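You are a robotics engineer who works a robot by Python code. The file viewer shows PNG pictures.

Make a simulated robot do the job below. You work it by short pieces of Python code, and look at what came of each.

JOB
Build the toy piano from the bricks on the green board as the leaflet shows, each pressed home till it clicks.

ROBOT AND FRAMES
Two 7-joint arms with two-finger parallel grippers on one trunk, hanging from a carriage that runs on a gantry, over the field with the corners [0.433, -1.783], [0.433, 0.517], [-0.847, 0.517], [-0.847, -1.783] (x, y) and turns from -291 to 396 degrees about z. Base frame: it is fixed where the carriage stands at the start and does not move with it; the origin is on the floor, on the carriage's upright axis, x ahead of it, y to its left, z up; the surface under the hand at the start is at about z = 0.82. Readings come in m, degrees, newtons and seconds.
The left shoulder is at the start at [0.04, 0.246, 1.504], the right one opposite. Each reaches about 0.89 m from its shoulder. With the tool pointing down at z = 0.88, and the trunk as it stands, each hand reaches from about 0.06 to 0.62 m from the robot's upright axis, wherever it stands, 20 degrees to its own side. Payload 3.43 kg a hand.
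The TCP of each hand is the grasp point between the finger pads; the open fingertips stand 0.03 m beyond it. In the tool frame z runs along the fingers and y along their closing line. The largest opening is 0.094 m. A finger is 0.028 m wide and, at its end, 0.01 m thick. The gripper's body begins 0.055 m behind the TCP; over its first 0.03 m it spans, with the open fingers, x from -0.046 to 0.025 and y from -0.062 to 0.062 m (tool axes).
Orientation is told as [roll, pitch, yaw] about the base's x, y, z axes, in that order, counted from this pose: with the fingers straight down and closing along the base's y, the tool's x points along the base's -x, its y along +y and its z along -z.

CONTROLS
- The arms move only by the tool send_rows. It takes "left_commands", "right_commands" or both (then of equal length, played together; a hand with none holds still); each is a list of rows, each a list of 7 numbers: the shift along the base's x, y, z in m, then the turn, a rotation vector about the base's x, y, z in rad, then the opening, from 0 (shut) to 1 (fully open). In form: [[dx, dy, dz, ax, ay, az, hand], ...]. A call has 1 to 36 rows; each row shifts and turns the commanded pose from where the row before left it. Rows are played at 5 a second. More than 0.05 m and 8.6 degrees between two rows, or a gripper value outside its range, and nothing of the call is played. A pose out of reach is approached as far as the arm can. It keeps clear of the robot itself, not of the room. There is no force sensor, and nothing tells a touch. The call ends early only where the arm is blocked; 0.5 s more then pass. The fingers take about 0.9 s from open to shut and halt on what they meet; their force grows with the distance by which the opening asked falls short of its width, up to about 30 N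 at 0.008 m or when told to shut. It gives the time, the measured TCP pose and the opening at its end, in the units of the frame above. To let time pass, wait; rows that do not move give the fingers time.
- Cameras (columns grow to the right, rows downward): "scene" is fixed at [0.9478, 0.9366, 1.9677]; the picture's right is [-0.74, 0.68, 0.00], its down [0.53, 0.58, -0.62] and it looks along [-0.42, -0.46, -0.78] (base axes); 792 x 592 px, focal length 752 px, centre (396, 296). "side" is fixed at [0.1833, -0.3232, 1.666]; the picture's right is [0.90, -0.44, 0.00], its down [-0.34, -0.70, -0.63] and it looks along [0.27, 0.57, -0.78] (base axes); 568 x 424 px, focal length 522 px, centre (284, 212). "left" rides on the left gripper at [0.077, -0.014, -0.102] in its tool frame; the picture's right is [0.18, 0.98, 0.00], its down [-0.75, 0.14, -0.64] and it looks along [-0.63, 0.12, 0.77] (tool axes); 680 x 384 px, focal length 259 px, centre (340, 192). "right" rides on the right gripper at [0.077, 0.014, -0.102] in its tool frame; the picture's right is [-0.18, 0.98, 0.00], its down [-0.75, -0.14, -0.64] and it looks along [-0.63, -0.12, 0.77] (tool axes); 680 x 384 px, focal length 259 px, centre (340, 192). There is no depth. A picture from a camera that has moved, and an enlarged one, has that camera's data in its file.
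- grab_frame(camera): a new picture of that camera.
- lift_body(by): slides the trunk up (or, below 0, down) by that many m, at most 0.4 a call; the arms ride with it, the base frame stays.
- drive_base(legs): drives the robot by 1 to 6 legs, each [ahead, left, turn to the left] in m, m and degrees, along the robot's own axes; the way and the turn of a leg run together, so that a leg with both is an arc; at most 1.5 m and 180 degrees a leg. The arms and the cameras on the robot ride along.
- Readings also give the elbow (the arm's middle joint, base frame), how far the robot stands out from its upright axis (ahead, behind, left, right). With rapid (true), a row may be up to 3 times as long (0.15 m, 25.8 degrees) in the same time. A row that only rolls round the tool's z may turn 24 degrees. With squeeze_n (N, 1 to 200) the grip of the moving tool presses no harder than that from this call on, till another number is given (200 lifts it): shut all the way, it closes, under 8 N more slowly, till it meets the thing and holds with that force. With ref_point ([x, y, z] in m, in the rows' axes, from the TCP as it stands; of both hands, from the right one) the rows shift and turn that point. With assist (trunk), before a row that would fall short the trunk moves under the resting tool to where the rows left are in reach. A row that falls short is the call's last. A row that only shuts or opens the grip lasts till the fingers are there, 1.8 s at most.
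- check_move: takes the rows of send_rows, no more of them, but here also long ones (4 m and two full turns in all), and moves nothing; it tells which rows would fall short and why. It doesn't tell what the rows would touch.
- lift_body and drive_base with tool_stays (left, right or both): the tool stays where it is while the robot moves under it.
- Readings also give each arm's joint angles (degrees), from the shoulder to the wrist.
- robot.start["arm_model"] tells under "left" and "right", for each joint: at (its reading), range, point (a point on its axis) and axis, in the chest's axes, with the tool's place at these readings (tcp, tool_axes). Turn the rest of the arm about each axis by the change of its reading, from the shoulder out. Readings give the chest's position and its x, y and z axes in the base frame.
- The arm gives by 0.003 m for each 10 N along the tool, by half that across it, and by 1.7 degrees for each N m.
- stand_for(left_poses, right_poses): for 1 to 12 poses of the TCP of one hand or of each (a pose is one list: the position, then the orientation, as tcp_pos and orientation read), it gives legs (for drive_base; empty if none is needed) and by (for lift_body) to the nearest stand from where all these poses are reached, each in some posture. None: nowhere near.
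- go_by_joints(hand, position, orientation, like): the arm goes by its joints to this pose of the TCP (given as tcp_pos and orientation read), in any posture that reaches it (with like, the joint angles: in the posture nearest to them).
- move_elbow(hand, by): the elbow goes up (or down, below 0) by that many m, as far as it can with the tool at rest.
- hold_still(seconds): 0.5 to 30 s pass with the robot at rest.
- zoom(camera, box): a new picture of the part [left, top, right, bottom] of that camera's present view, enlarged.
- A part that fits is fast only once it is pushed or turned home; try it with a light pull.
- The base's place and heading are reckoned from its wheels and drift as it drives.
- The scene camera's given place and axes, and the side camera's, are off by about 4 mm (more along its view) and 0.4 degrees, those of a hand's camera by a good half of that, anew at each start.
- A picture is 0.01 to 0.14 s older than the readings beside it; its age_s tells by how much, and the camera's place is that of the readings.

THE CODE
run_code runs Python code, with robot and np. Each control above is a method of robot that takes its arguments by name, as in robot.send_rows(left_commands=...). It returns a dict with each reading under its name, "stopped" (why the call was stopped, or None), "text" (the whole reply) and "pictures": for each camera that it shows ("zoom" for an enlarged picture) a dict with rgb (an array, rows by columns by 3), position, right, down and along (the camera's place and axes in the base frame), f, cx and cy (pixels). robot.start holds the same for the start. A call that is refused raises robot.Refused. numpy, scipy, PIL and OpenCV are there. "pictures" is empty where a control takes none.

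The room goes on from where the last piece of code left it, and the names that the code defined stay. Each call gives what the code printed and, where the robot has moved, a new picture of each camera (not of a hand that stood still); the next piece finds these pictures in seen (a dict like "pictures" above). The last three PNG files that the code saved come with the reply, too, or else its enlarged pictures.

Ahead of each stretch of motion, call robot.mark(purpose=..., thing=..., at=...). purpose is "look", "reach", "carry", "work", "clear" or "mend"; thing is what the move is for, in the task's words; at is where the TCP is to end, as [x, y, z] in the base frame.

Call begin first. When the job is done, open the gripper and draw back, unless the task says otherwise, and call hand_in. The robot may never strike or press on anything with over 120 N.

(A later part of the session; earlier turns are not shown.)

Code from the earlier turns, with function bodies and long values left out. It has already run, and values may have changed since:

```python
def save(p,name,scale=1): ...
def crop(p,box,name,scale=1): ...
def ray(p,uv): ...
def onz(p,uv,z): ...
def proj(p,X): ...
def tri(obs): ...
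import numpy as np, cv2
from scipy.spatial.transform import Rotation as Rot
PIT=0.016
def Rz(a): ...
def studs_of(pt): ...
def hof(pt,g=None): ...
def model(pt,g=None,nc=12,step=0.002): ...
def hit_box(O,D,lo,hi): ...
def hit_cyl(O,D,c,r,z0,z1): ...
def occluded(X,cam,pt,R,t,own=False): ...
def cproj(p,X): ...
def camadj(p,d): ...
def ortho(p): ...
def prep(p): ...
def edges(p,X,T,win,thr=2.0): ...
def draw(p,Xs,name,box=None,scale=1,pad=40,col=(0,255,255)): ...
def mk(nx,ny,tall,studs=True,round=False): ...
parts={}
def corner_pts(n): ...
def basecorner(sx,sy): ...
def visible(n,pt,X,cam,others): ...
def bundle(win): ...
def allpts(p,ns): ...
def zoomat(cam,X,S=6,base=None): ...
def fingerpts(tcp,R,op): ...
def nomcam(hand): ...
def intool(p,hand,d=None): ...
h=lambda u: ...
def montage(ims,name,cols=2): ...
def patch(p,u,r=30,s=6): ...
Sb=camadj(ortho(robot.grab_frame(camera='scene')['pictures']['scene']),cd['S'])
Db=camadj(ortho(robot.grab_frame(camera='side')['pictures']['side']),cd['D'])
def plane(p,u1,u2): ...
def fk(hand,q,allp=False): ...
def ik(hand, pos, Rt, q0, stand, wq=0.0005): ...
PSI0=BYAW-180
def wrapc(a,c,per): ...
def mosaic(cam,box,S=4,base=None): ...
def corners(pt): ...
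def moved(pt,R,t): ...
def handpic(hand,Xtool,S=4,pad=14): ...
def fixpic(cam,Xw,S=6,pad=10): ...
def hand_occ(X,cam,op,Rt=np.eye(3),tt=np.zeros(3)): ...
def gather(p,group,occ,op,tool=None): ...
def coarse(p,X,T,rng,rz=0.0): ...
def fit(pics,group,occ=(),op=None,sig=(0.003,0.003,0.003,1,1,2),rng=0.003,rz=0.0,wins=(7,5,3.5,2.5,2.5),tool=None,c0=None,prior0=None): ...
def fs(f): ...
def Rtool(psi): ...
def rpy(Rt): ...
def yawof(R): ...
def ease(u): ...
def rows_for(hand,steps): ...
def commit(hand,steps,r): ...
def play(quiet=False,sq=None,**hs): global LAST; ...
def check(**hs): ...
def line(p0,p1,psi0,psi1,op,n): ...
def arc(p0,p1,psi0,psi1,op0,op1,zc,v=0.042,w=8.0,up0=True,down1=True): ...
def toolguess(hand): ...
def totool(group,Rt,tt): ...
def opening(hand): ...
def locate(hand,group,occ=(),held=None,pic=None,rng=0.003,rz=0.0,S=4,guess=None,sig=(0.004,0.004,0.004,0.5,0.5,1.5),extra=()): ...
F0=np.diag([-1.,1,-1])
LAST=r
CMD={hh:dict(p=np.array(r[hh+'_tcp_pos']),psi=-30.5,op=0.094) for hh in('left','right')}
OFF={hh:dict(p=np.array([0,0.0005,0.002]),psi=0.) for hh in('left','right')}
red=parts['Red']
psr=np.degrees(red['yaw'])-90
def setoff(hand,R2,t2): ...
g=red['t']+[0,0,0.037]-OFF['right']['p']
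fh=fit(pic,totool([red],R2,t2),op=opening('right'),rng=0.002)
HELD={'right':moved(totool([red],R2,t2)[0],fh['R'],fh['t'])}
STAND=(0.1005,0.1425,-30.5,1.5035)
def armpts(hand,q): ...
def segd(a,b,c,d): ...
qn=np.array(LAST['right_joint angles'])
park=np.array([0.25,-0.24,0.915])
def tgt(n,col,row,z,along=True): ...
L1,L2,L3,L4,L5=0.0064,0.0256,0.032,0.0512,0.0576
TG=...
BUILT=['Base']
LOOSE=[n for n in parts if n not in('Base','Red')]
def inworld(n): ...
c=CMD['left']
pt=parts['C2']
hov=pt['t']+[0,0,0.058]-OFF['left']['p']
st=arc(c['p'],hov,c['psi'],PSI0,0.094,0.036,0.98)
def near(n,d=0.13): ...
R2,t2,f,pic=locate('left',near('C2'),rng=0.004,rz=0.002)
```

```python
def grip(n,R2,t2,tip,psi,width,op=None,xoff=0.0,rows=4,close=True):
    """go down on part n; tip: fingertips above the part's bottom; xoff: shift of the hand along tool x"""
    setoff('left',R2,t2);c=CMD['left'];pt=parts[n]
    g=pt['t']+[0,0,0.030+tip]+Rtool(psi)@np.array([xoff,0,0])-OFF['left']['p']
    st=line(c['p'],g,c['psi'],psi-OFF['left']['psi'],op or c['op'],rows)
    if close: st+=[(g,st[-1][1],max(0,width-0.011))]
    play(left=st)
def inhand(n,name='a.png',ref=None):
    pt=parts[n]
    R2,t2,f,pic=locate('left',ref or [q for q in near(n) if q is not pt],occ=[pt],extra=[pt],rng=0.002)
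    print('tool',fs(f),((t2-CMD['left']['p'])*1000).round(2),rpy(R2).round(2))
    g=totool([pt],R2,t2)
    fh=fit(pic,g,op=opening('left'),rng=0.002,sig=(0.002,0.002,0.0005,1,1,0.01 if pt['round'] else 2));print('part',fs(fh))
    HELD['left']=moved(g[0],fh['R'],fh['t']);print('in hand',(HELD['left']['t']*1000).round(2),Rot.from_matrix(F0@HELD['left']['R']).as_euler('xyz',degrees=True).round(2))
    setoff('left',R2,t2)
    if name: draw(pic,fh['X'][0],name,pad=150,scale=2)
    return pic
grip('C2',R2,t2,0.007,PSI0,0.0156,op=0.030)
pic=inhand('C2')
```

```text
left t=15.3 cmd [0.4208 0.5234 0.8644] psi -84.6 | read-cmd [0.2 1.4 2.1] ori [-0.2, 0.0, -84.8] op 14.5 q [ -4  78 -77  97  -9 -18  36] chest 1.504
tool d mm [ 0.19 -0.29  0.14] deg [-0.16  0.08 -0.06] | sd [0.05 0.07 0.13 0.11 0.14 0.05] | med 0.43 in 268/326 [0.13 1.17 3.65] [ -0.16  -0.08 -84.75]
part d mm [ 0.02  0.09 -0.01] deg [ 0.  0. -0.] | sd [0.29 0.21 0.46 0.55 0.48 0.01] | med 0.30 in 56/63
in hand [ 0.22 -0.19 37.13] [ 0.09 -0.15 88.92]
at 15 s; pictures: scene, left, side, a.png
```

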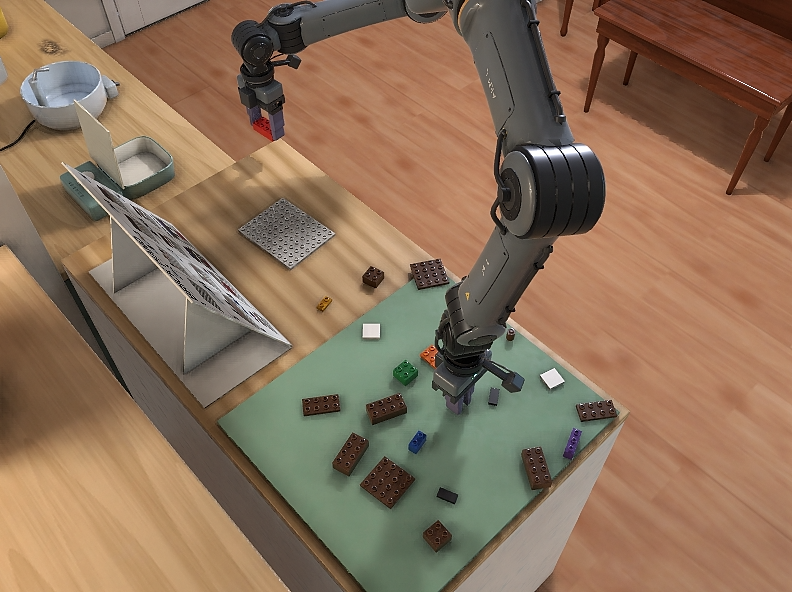

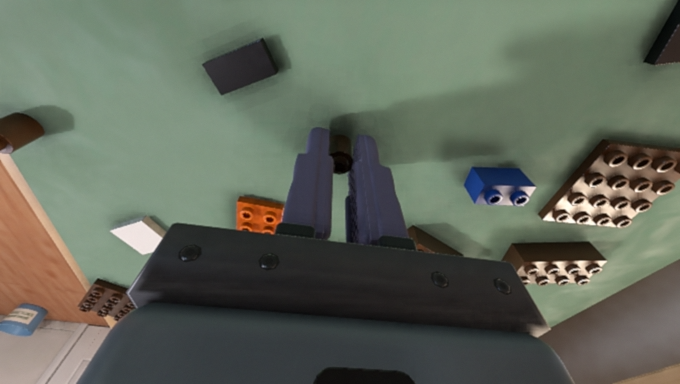

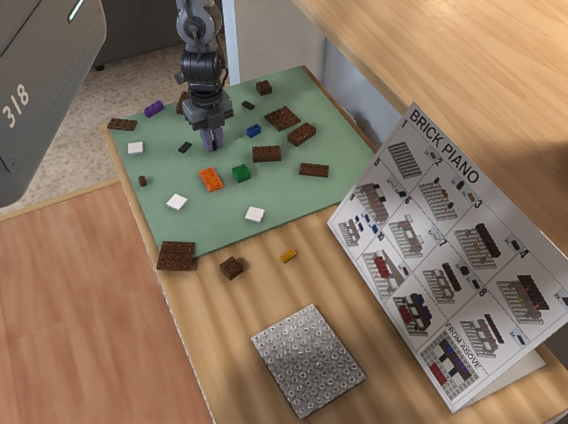

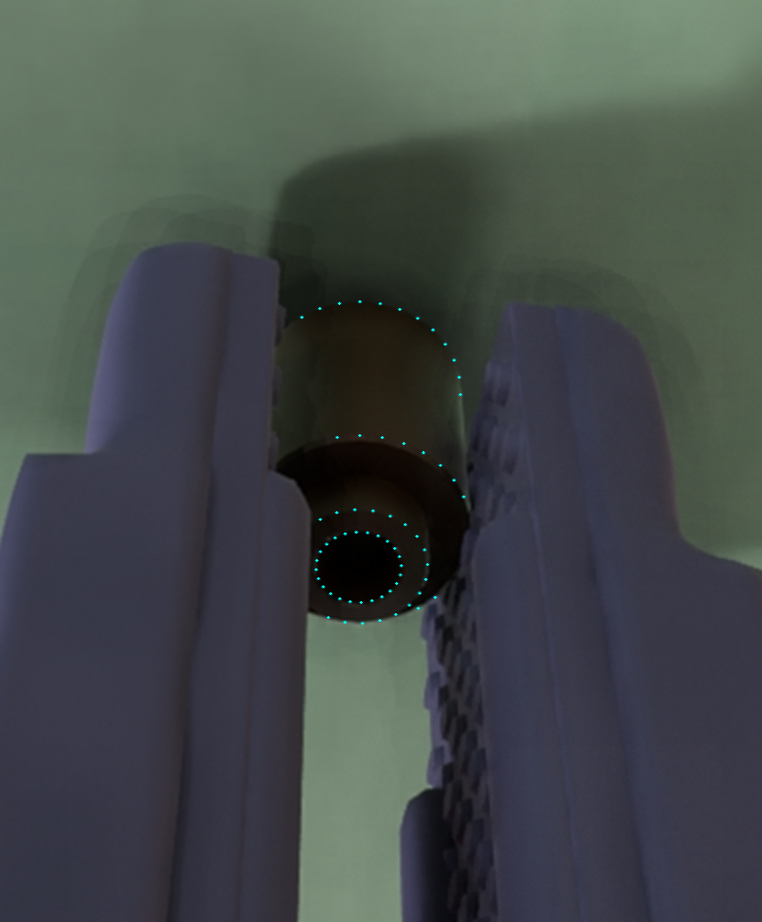

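```python
OFFP=dict(p=np.array([0.0,0.0005,0.003]),psi=-0.1)   # offset known at the plate
def goal(n,hand='left',psi_near=None,bias=(0,0)):
    """tool pose (psi, t) in the world that puts the held part n on its seat; tool tilt as measured"""
    T=inworld(n);H=HELD[hand];per=90 if T['nx']==T['ny'] else 180
    pn=PSI0 if psi_near is None else psi_near
    psi=pn if T['round'] else wrapc(yawof(T['R'])-yawof(F0@H['R']),pn,per)
    return psi,T['t']+parts['Base']['R']@np.array([bias[0],bias[1],0])-Rtool(psi)@H['t']
def carry(n,thing,h=0.010,zc=0.955,hand='left',psi_near=None):
    c=CMD[hand];psi,t=goal(n,hand,psi_near)
    st=arc(c['p'],t+[0,0,h]-OFFP['p'],c['psi'],psi-OFFP['psi'],c['op'],c['op'],zc)
    ck=check(**{hand:st})['text']
    if 'every row is in reach' not in ck: print(ck);raise RuntimeError
    robot.mark(purpose='carry',thing=thing,at=list(map(float,t)))
    play(**{hand:st});OFF[hand]=dict(p=OFFP['p'].copy(),psi=OFFP['psi'])
    if n in LOOSE:LOOSE.remove(n)
def measure(n,hand='left',name='a.png',rng=0.003,rz=0.0015,hsig=(0.0005,0.0005,0.0004,0.5,0.5,0.5),update=True,hrng=0,hrz=0,bias=(0,0)):
    H=HELD[hand];grp=[inworld(k) for k in BUILT]
    R2,t2,f,pic=locate(hand,grp,held=H,rng=rng,rz=rz)
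    if H['round']: hsig=(*hsig[:5],0.01)
    fh=fit(pic,[H],occ=totool(grp,R2,t2),op=opening(hand),rng=hrng,rz=hrz,sig=hsig,wins=(5,3.5,2.5,2.5))
    H2=moved(H,fh['R'],fh['t'])
    if update:HELD[hand]=H2
    setoff(hand,R2,t2)
    W=moved(H2,R2,t2);T=inworld(n);e=parts['Base']['R'].T@(W['t']-T['t'])
    er=Rot.from_matrix(W['R']@T['R'].T).as_euler('xyz',degrees=True);er[2]=0 if T['round'] else wrapc(er[2],0,90)
    print('  tool',fs(f),'off',(OFF[hand]['p']*1000).round(2),rpy(R2).round(2))
    print('  part',fs(fh),'in hand',(H2['t']*1000).round(2))
    print('  ERR part-seat mm (left,front,up)',(e*1000).round(2),'deg',er.round(2))
    if name:
        u=cproj(pic,corners(H2));Hh,Ww=pic['rgb'].shape[:2]
        draw(pic,np.vstack([f['X'][0],fh['X'][0]]),name,box=[max(0,u[:,0].min()-170),max(0,u[:,1].min()-170),min(Ww,u[:,0].max()+170),min(Hh,u[:,1].max()+120)],scale=1.4)
    return dict(e=e,er=er,ew=W['t']-T['t'],R=R2,t=t2,pic=pic,W=W)
carry('C2','round brown brick (leg), step 2')
m=measure('C2')
```

```text
left t=19.8 cmd [ 0.3785 -0.0672  0.8725] psi -84.6 | read-cmd [-2.4 -2.1 -2.6] ori [-0.2, -0.1, -84.9] op 14.5 q [ 45  -1 -97  59 -59 -34  88] chest 1.504
  tool d mm [ 0.12  1.82 -3.58] deg [-0.21  0.02 -0.19] | sd [0.03 0.03 0.06 0.06 0.07 0.03] | med 0.39 in 1042/1123 off [-1.71  0.24 -0.58] [ -0.21  -0.03 -84.88]
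  part d mm [ 0.02  0.01 -0.  ] deg [-0.04  0.07 -0.  ] | sd [0.23 0.16 0.35 0.39 0.37 0.01] | med 0.53 in 55/63 in hand [ 0.24 -0.17 37.13]
  ERR part-seat mm (left,front,up) [-0.1   1.85  6.43] deg [-0.03  0.13  0.  ]
at 20 s; pictures: scene, left, side, a.png
```

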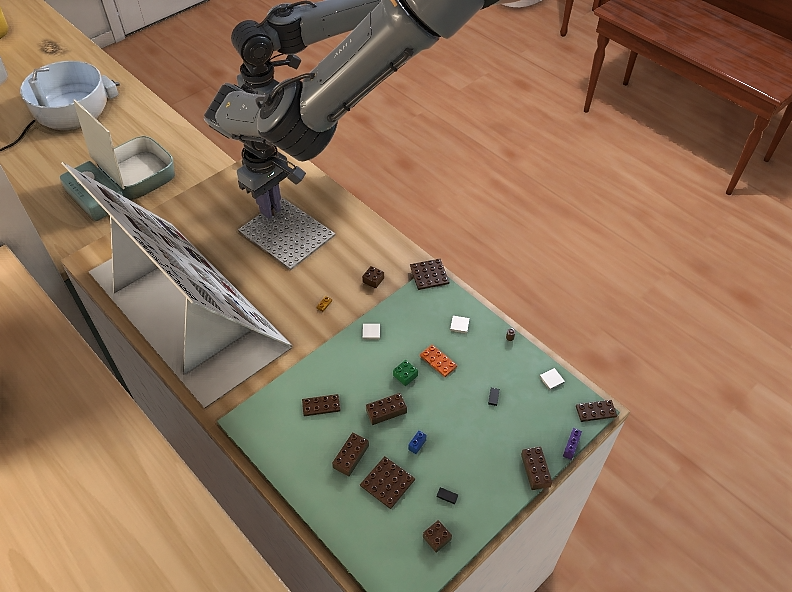

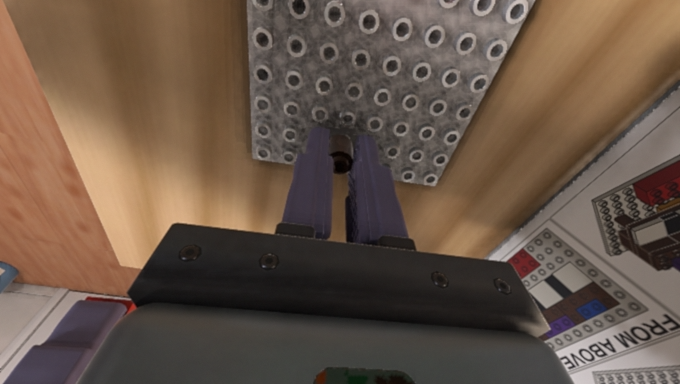

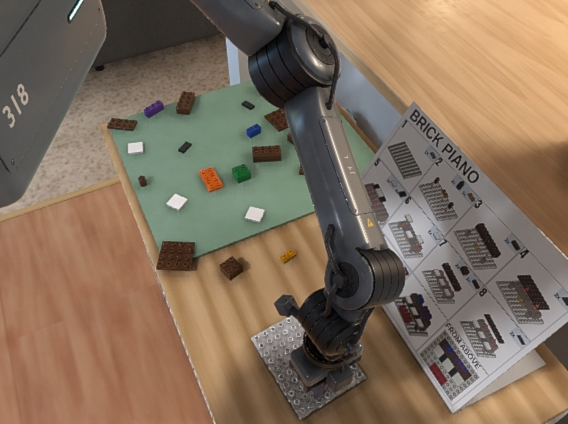

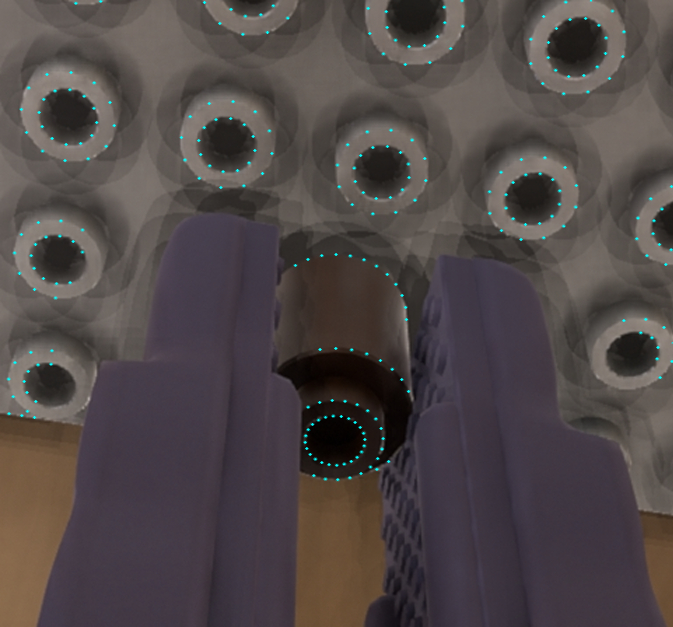

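```python
def align(m,h,hand='left',rows=2,bias=(0,0),psi=True):
    """take out the measured error and go to height h above the seat"""
    c=CMD[hand];b=parts['Base']['R']@np.array([bias[0],bias[1],0])
    dps=-m['er'][2] if psi else 0.0
    arm=m['W']['t']-m['t'];d=-(m['ew']-b)+[0,0,h]-(Rz(np.radians(dps))@arm-arm)
    return line(c['p'],c['p']+d,c['psi'],c['psi']+dps,c['op'],rows)
play(left=align(m,0.0050))
m=measure('C2',rng=0)
```

```text
left t=20.5 cmd [ 0.3803 -0.067   0.8711] psi -84.6 | read-cmd [-0.4 -0.5 -1.3] ori [-0.2, 0.0, -84.7] op 14.5 q [ 45   0 -97  59 -59 -34  88] chest 1.504
  tool d mm [-0.87 -0.26  1.31] deg [-0.22  0.02  0.04] | sd [0.03 0.03 0.06 0.06 0.07 0.03] | med 0.37 in 1029/1124 off [-1.4   1.15  0.73] [ -0.22  -0.02 -84.84]
  part d mm [ 0.03  0.01 -0.  ] deg [-0.03  0.07 -0.  ] | sd [0.23 0.16 0.35 0.38 0.38 0.01] | med 0.47 in 55/63 in hand [ 0.26 -0.16 37.13]
  ERR part-seat mm (left,front,up) [ 0.9  -0.39  6.31] deg [-0.02  0.2   0.  ]
at 21 s; pictures: scene, side, a.png
```

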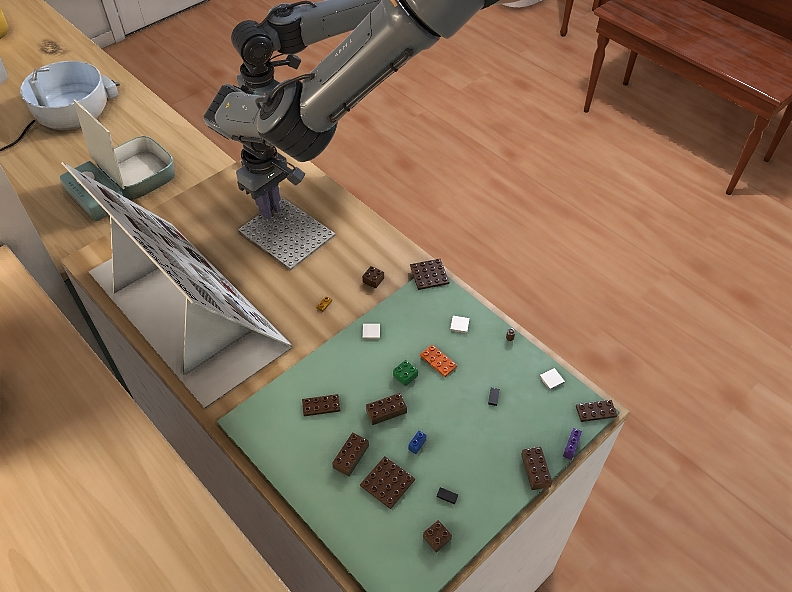

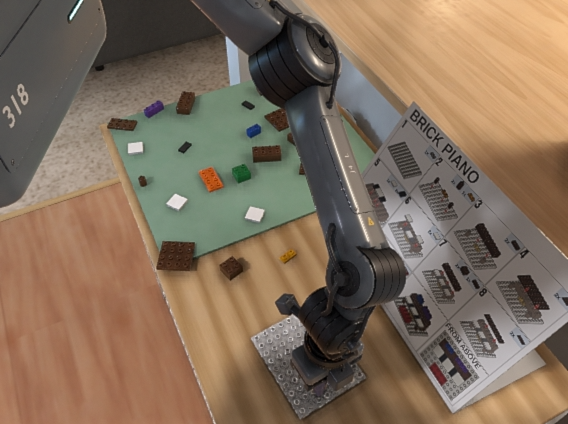

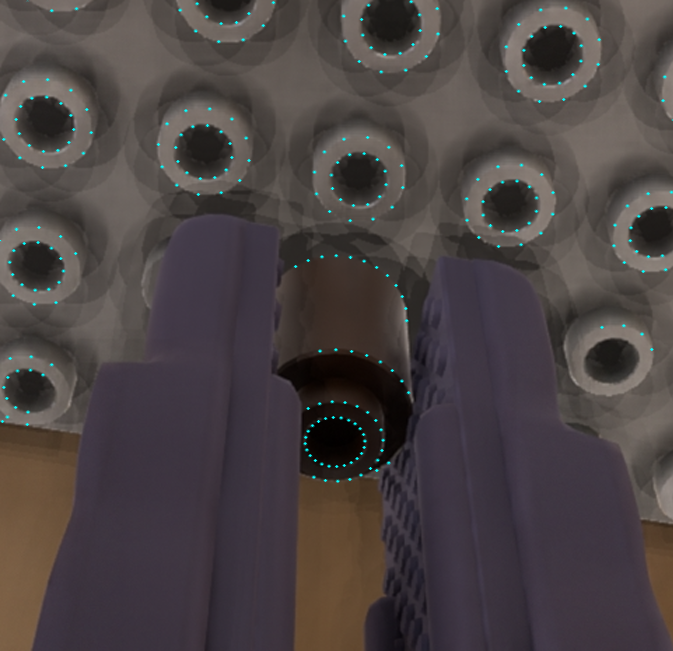

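```python
r=robot.hold_still(seconds=1.0);LAST=r;print(r['left_tcp_pos'],r['left_joint angles'])
m=measure('C2',rng=0,name=None)
```

```text
[0.3799, -0.0677, 0.8699] [45.3, -0.3, -96.5, 59.1, -58.9, -34.1, 88.0]
  tool d mm [0.29 0.09 0.12] deg [-0.23  0.01  0.01] | sd [0.03 0.03 0.06 0.06 0.07 0.03] | med 0.37 in 1023/1123 off [-1.35  0.87  0.85] [ -0.23  -0.01 -84.83]
  part d mm [0.03 0.   0.  ] deg [-0.01  0.07 -0.  ] | sd [0.24 0.16 0.35 0.38 0.39 0.01] | med 0.47 in 54/63 in hand [ 0.3  -0.16 37.13]
  ERR part-seat mm (left,front,up) [ 0.67 -0.41  6.42] deg [-0.02  0.28  0.  ]
at 22 s; pictures: scene, side, 252_zoom.png, 253_zoom.png, 254_zoom.png
```

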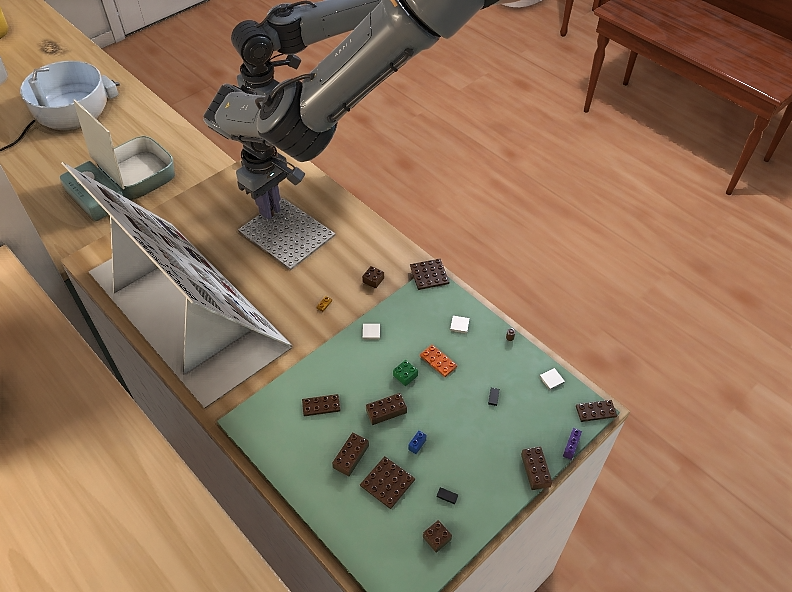

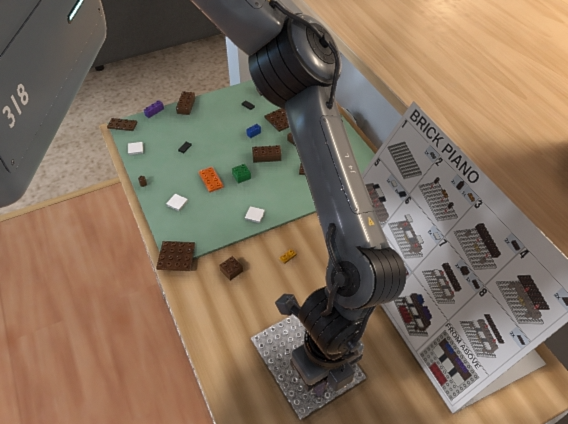

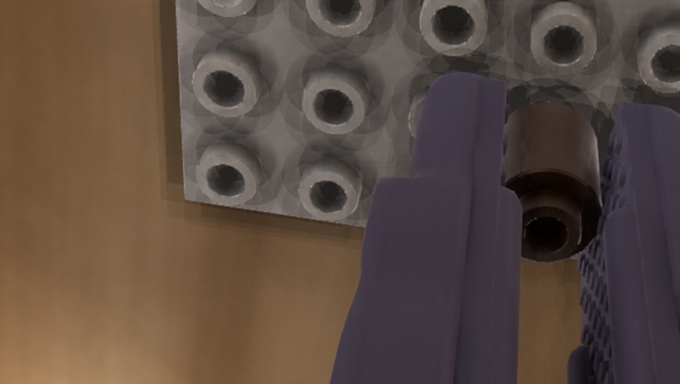

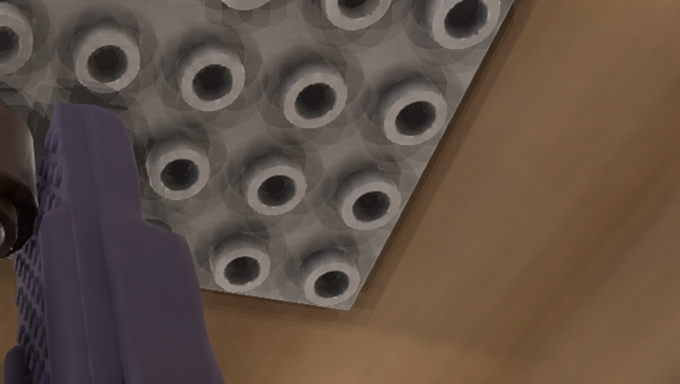

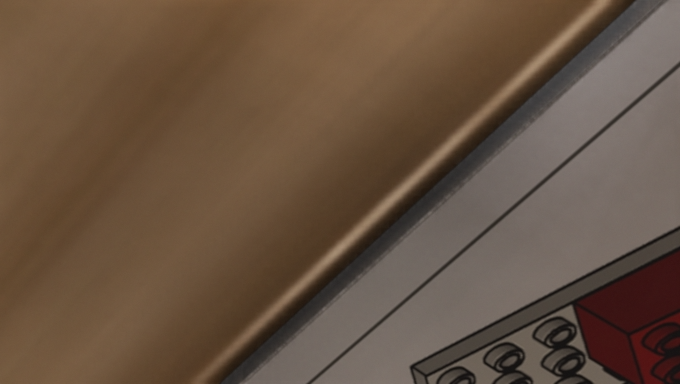

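```python
def rest(st,k=2): return st+[st[-1]]*k
play(left=rest(align(m,0.0046)))
m=measure('C2',rng=0,update=False)
```

```text
left t=22.4 cmd [ 0.3799 -0.0677  0.8692] psi -84.6 | read-cmd [-1.1  0.5  0.4] ori [-0.2, 0.0, -84.7] op 14.5 q [ 45   0 -97  59 -59 -34  88] chest 1.504
  tool d mm [-0.58 -0.14  0.79] deg [-0.23  0.04 -0.  ] | sd [0.03 0.03 0.06 0.06 0.07 0.02] | med 0.36 in 1018/1121 off [-1.15  1.5   1.63] [ -0.23  -0.04 -84.83]
  part d mm [-0.01 -0.   -0.  ] deg [-0.02 -0.    0.  ] | sd [0.23 0.15 0.35 0.37 0.37 0.01] | med 0.45 in 57/63 in hand [ 0.29 -0.17 37.13]
  ERR part-seat mm (left,front,up) [ 0.58 -0.25  5.39] deg [-0.01  0.26  0.  ]
at 22 s; pictures: scene, side, a.png
```

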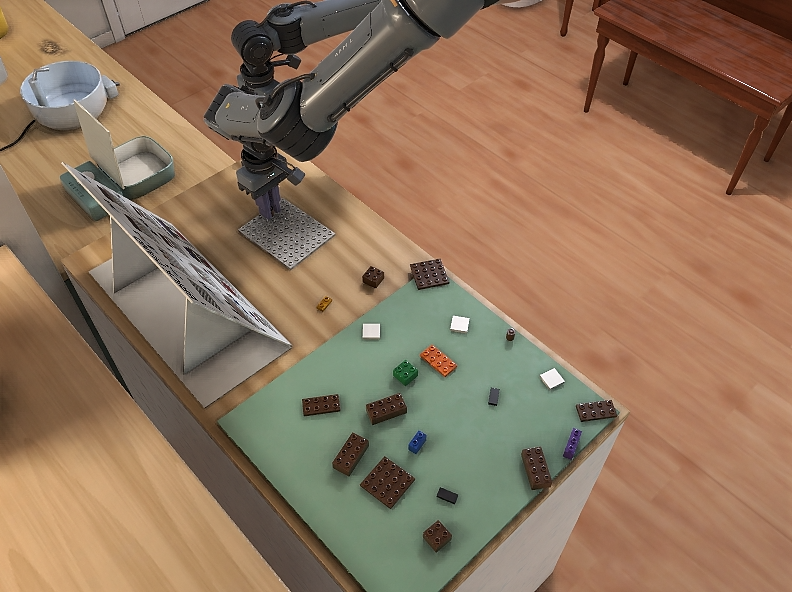

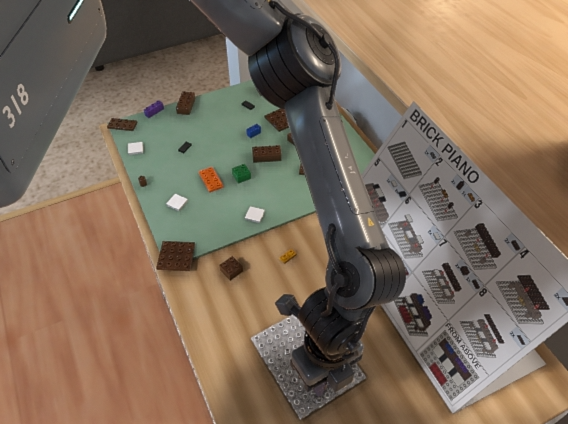

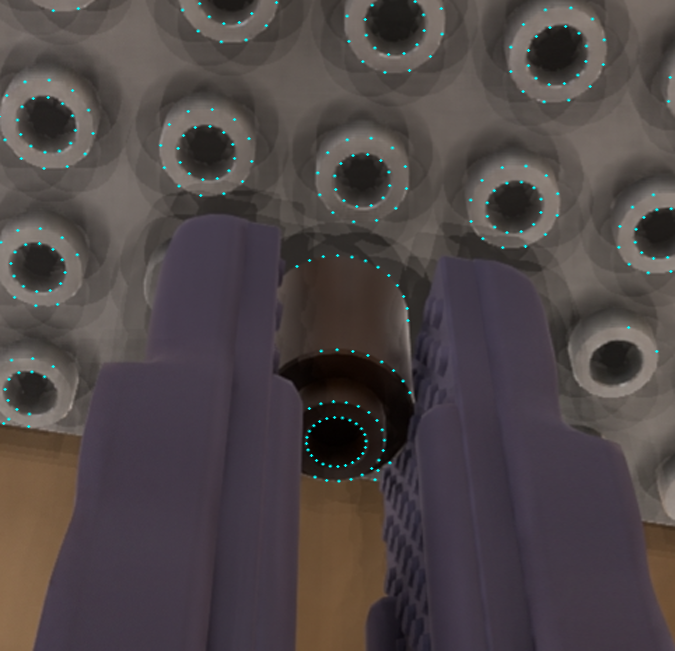

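```python
robot.mark(purpose='work',thing='press the round brick home',at=list(map(float,goal('C2')[1])))
st=align(m,0.0046,rows=1);st+=line(st[-1][0],st[-1][0]-[0,0,0.0046],st[-1][1],st[-1][1],st[-1][2],3)
play(left=rest(st,1))
m=measure('C2',rng=0.001,rz=0.004,update=False)
```

```text
left t=23.5 cmd [ 0.3797 -0.0683  0.8639] psi -84.6 | read-cmd [-0.  -0.6  3.6] ori [-0.1, 0.3, -84.9] op 14.5 q [ 45  -1 -97  58 -59 -34  87] chest 1.504
  tool d mm [ 0.43 -0.92  4.25] deg [-0.25 -0.18 -0.05] | sd [0.02 0.02 0.06 0.06 0.07 0.03] | med 0.38 in 1001/1112 off [-0.03  1.06  5.88] [ -0.25   0.18 -84.88]
  part d mm [-0.   -0.02 -0.  ] deg [ 0.03  0.01 -0.  ] | sd [0.24 0.16 0.35 0.38 0.39 0.01] | med 0.51 in 50/63 in hand [ 0.29 -0.18 37.13]
  ERR part-seat mm (left,front,up) [-0.39 -1.04  4.25] deg [-0.1   0.48  0.  ]
at 24 s; pictures: scene, side, a.png
```

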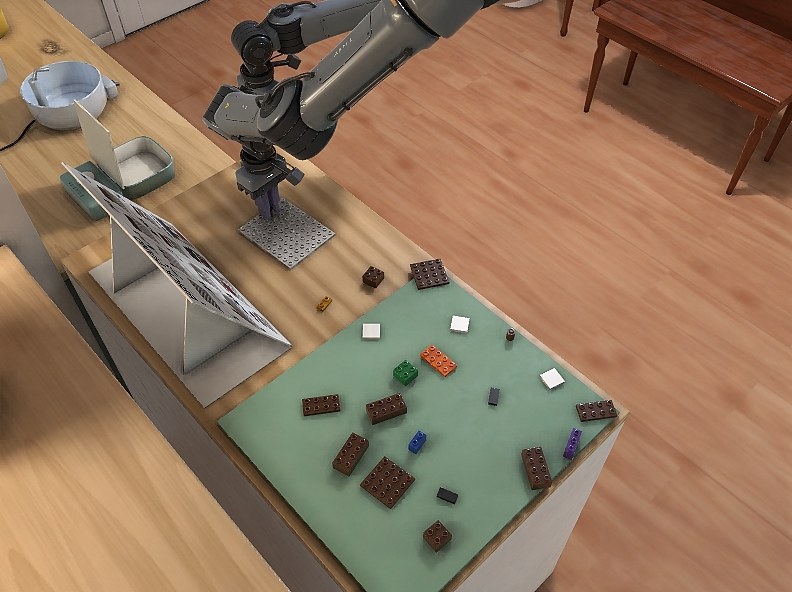

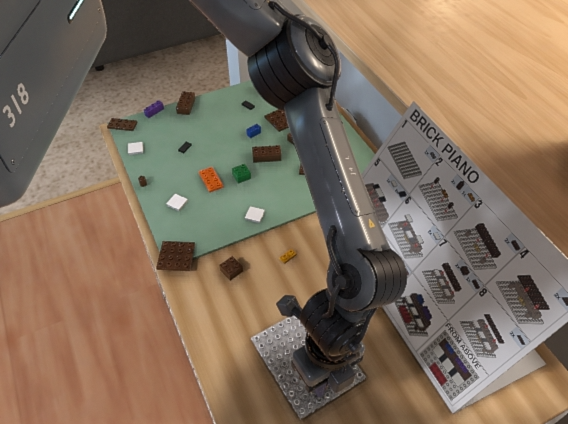

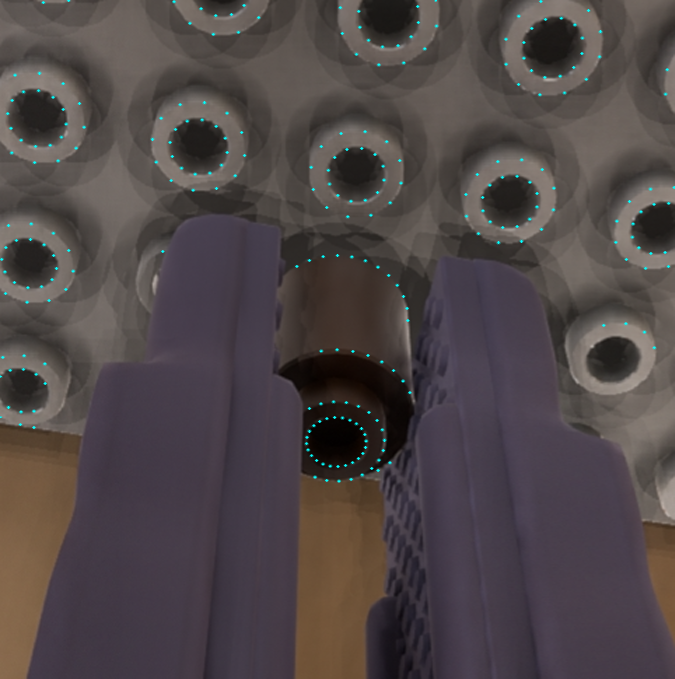

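```python
def tool_world(hand='left'): return toolguess(hand)
def platecheck(name=None,cams=('scene','side'),update=False):
    grp=[inworld(k) for k in BUILT];X=np.vstack([corners(q) for q in grp])
    ps=[fixpic(c,X) for c in cams]
    f=fit(ps,grp,op=opening('left'),tool=toolguess('left'),rng=0.002,sig=(0.003,0.003,0.002,0.5,0.5,2),c0=parts['Base']['t'])
    print('  plate',fs(f))
    if update:
        b=parts['Base'];b['t']=b['t']+np.r_[f['x'][:2],0];b['yaw']+=f['x'][5];b['R']=Rz(b['yaw'])
    if name: montage([p['rgb'] for p in ps],name)
    return f,ps
f,ps=platecheck('a.png')
```

```text
plate d mm [-0.02 -0.18 -0.01] deg [ 0.01 -0.01  0.02] | sd [0.04 0.03 0.05 0.05 0.05 0.03] | med 0.16 in 2925/3255
at 24 s; pictures: a.png
```

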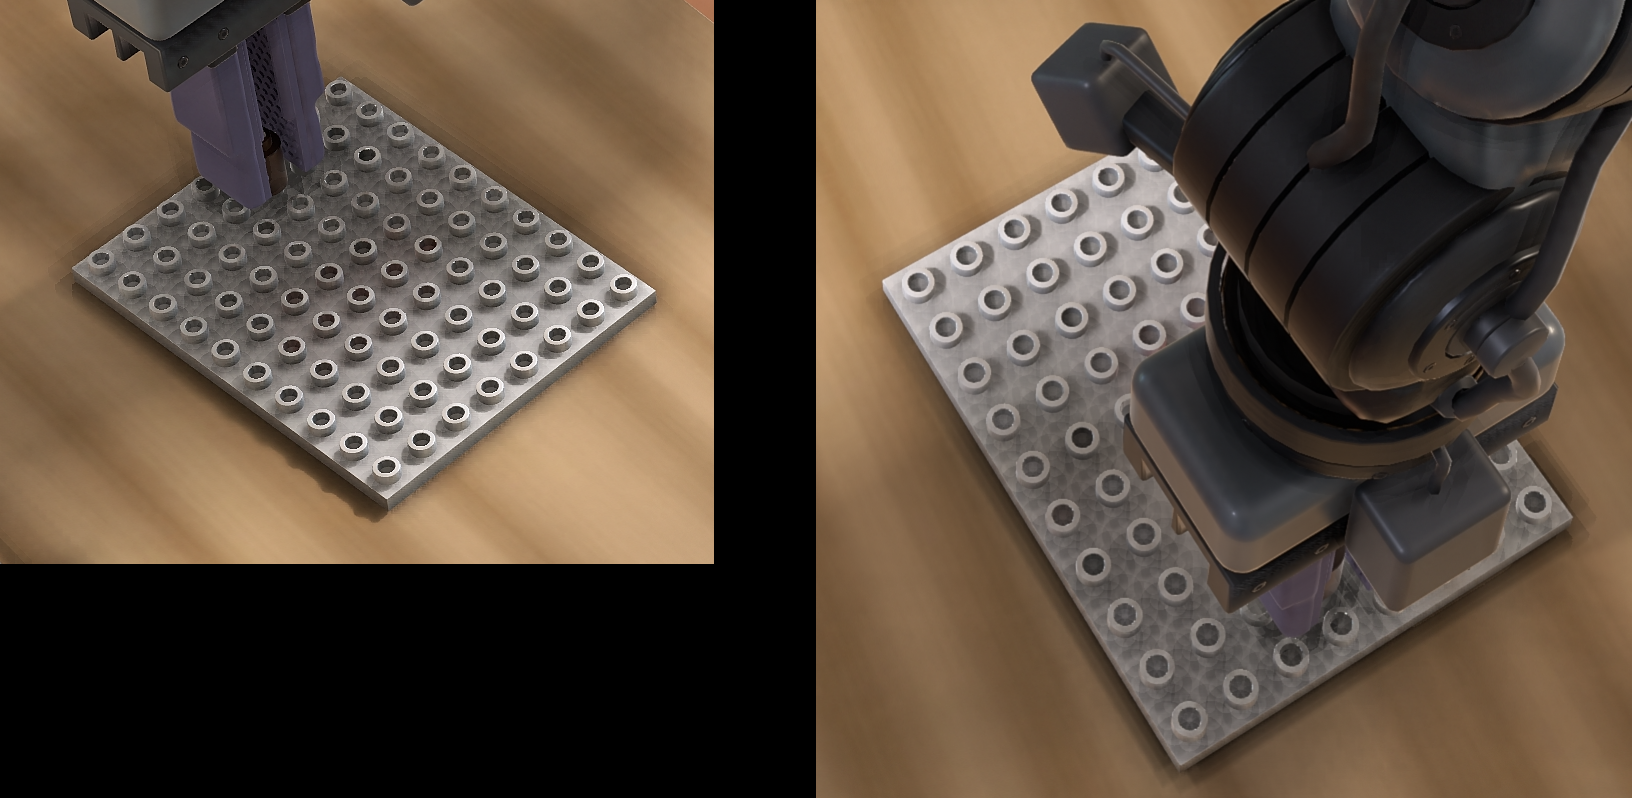

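```python
def nudge(left=0,front=0,up=0,rows=2,hand='left',k=1,dpsi=0,op=None):
    c=CMD[hand];d=parts['Base']['R']@np.array([left,front,up])/1000
    return play(**{hand:rest(line(c['p'],c['p']+d,c['psi'],c['psi']+dpsi,c['op'] if op is None else op,rows),k)})
nudge(0.3,0.9,3.0)
m=measure('C2',rng=0.001,rz=0.003,update=False)
```

```text
left t=24.4 cmd [ 0.3788 -0.0681  0.8669] psi -84.6 | read-cmd [-0.7  0.3  2. ] ori [-0.2, 0.0, -84.8] op 14.5 q [ 45  -1 -97  58 -58 -34  88] chest 1.504
  tool d mm [-0.3   0.19 -3.18] deg [-0.23  0.    0.09] | sd [0.03 0.03 0.06 0.06 0.07 0.03] | med 0.39 in 1015/1116 off [-0.14  1.35  2.7 ] [ -0.23  -0.   -84.79]
  part d mm [-0.   -0.01 -0.  ] deg [-0.02  0.01  0.  ] | sd [0.23 0.15 0.35 0.37 0.38 0.01] | med 0.37 in 58/63 in hand [ 0.3  -0.17 37.13]
  ERR part-seat mm (left,front,up) [ 0.09 -0.08  4.07] deg [-0.01  0.3   0.  ]
at 24 s; pictures: scene, side, a.png
```

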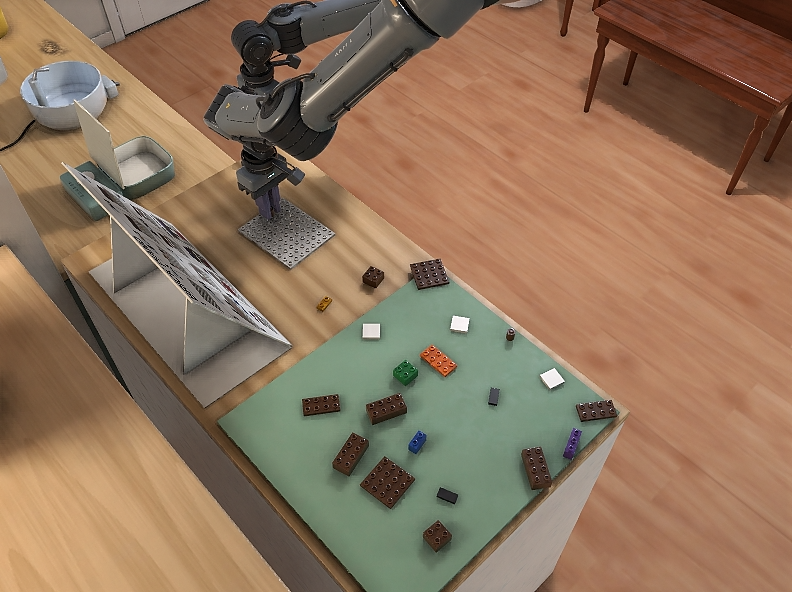

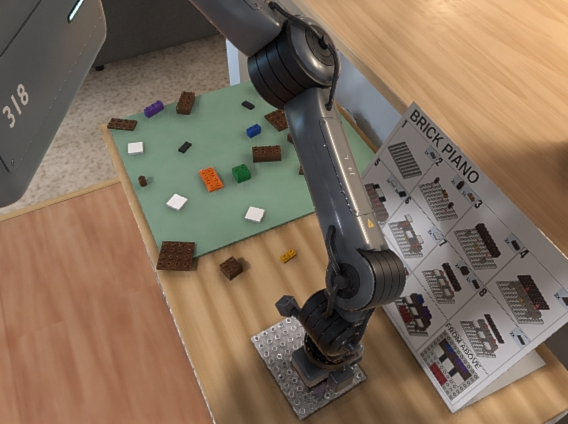

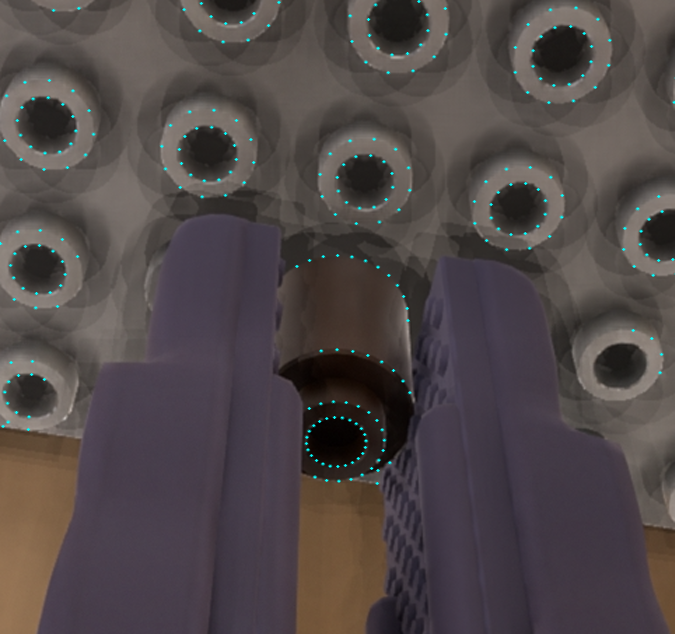

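```python
nudge(0.0,0.3,-4.0,rows=3)
m=measure('C2',rng=0.001,rz=0.004,update=False,name='a.png')
```

```text
left t=25.3 cmd [ 0.3785 -0.0681  0.8629] psi -84.6 | read-cmd [ 0.8 -1.2  1.8] ori [-0.2, 0.1, -84.8] op 14.5 q [ 45  -1 -97  57 -58 -34  87] chest 1.504
  tool d mm [-0.1  -0.19  0.23] deg [-0.26 -0.03 -0.09] | sd [0.02 0.02 0.06 0.06 0.07 0.02] | med 0.38 in 1012/1119 off [0.18 1.47 2.93] [ -0.26   0.03 -84.87]
  part d mm [-0.03 -0.01  0.01] deg [-0.   -0.04  0.  ] | sd [0.23 0.15 0.35 0.37 0.38 0.01] | med 0.38 in 54/63 in hand [ 0.27 -0.17 37.14]
  ERR part-seat mm (left,front,up) [ 0.17 -0.09  0.29] deg [-0.05  0.29  0.  ]
at 25 s; pictures: scene, left, side, a.png
```

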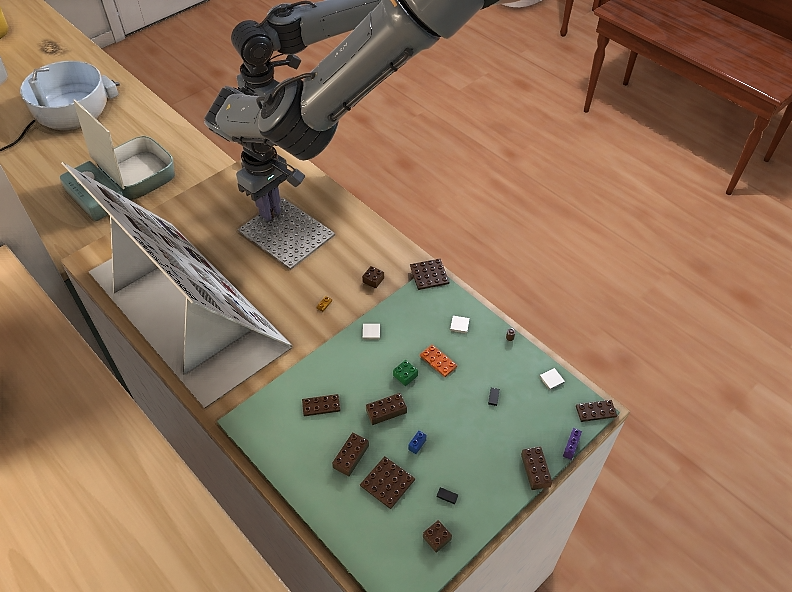

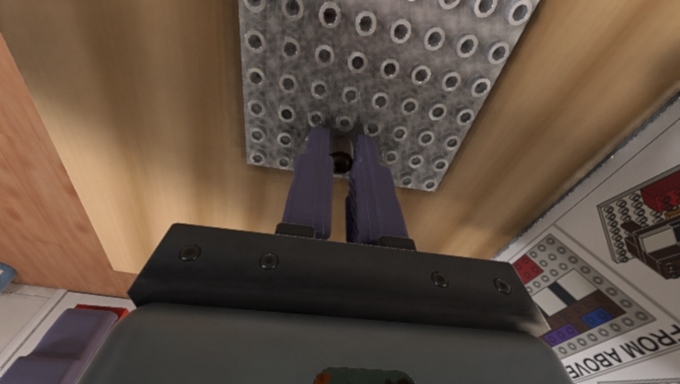

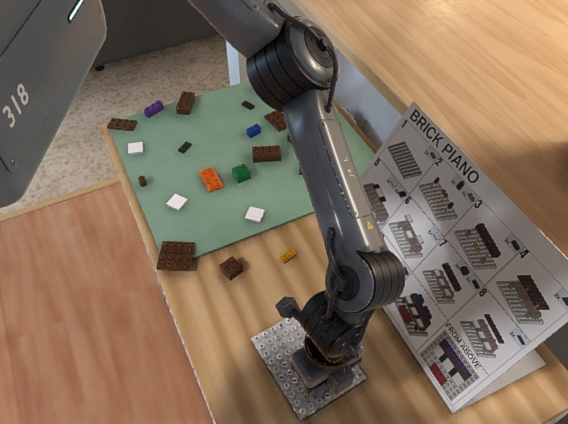

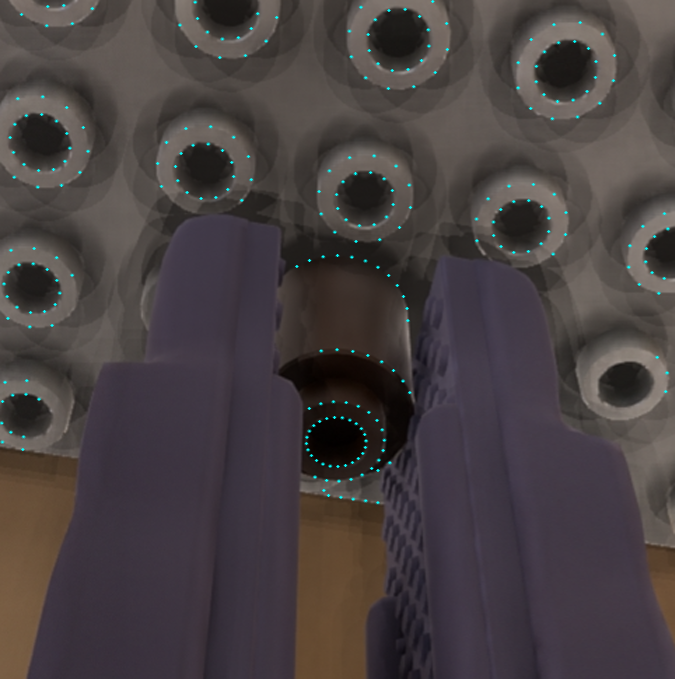

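```python
nudge(0.0,0.6,-5.5,rows=3)
m=measure('C2',rng=0.001,rz=0.006,update=False,name=None)
f,ps=platecheck()
robot.mark(purpose='work',thing='light pull on the round brick',at=list(map(float,goal('C2')[1])))
nudge(0.0,-0.6,5.5+3.0,rows=3)
OFF['left']['p'][2]-=0.007
m=measure('C2',rng=0.001,rz=0.004,update=False,name='a.png')
f,ps=platecheck('b.png')
```

```text
left t=26.3 cmd [ 0.3779 -0.0681  0.8574] psi -84.6 | read-cmd [ 1.4 -1.3  7.1] ori [-0.2, 0.1, -84.9] op 14.5 q [ 45  -1 -97  57 -58 -34  87] chest 1.504
  tool d mm [ 0.   -0.44  5.25] deg [-0.2  -0.07 -0.06] | sd [0.02 0.02 0.06 0.06 0.07 0.02] | med 0.39 in 1001/1118 off [0.74 1.47 8.18] [ -0.2    0.07 -84.94]
  part d mm [-0.03 -0.01  0.  ] deg [-0.02 -0.04  0.  ] | sd [0.23 0.15 0.35 0.37 0.37 0.01] | med 0.33 in 55/62 in hand [ 0.27 -0.17 37.13]
  ERR part-seat mm (left,front,up) [ 0.15 -0.1   0.05] deg [0.02 0.33 0.  ]
  plate d mm [-0.13 -0.96 -0.05] deg [ 0.01 -0.01  0.08] | sd [0.04 0.03 0.05 0.05 0.05 0.03] | med 0.14 in 2872/3230
left t=27.2 cmd [ 0.3785 -0.0681  0.8659] psi -84.6 | read-cmd [1.5 1.3 2.5] ori [-0.3, 0.0, -84.8] op 14.5 q [ 45   0 -96  58 -58 -34  87] chest 1.504
  tool d mm [ 0.13  0.7  -1.28] deg [-0.16 -1.59 -0.04] | sd [0.02 0.03 0.06 0.06 0.07 0.02] | med 0.40 in 1001/1122 off [ 0.21  0.49 -0.11] [ -0.16   1.59 -84.98]
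  part d mm [-0.03  0.01  0.  ] deg [-0.01 -0.03  0.  ] | sd [0.23 0.15 0.35 0.37 0.38 0.01] | med 0.47 in 55/63 in hand [ 0.27 -0.15 37.13]
  ERR part-seat mm (left,front,up) [ 0.2  -0.12  0.27] deg [-0.12  1.85  0.  ]
  plate d mm [-0.38 -1.36  1.02] deg [-1.72 -0.04  0.17] | sd [0.04 0.04 0.06 0.05 0.06 0.04] | med 0.24 in 2642/3223
at 27 s; pictures: scene, left, side, a.png, b.png
```

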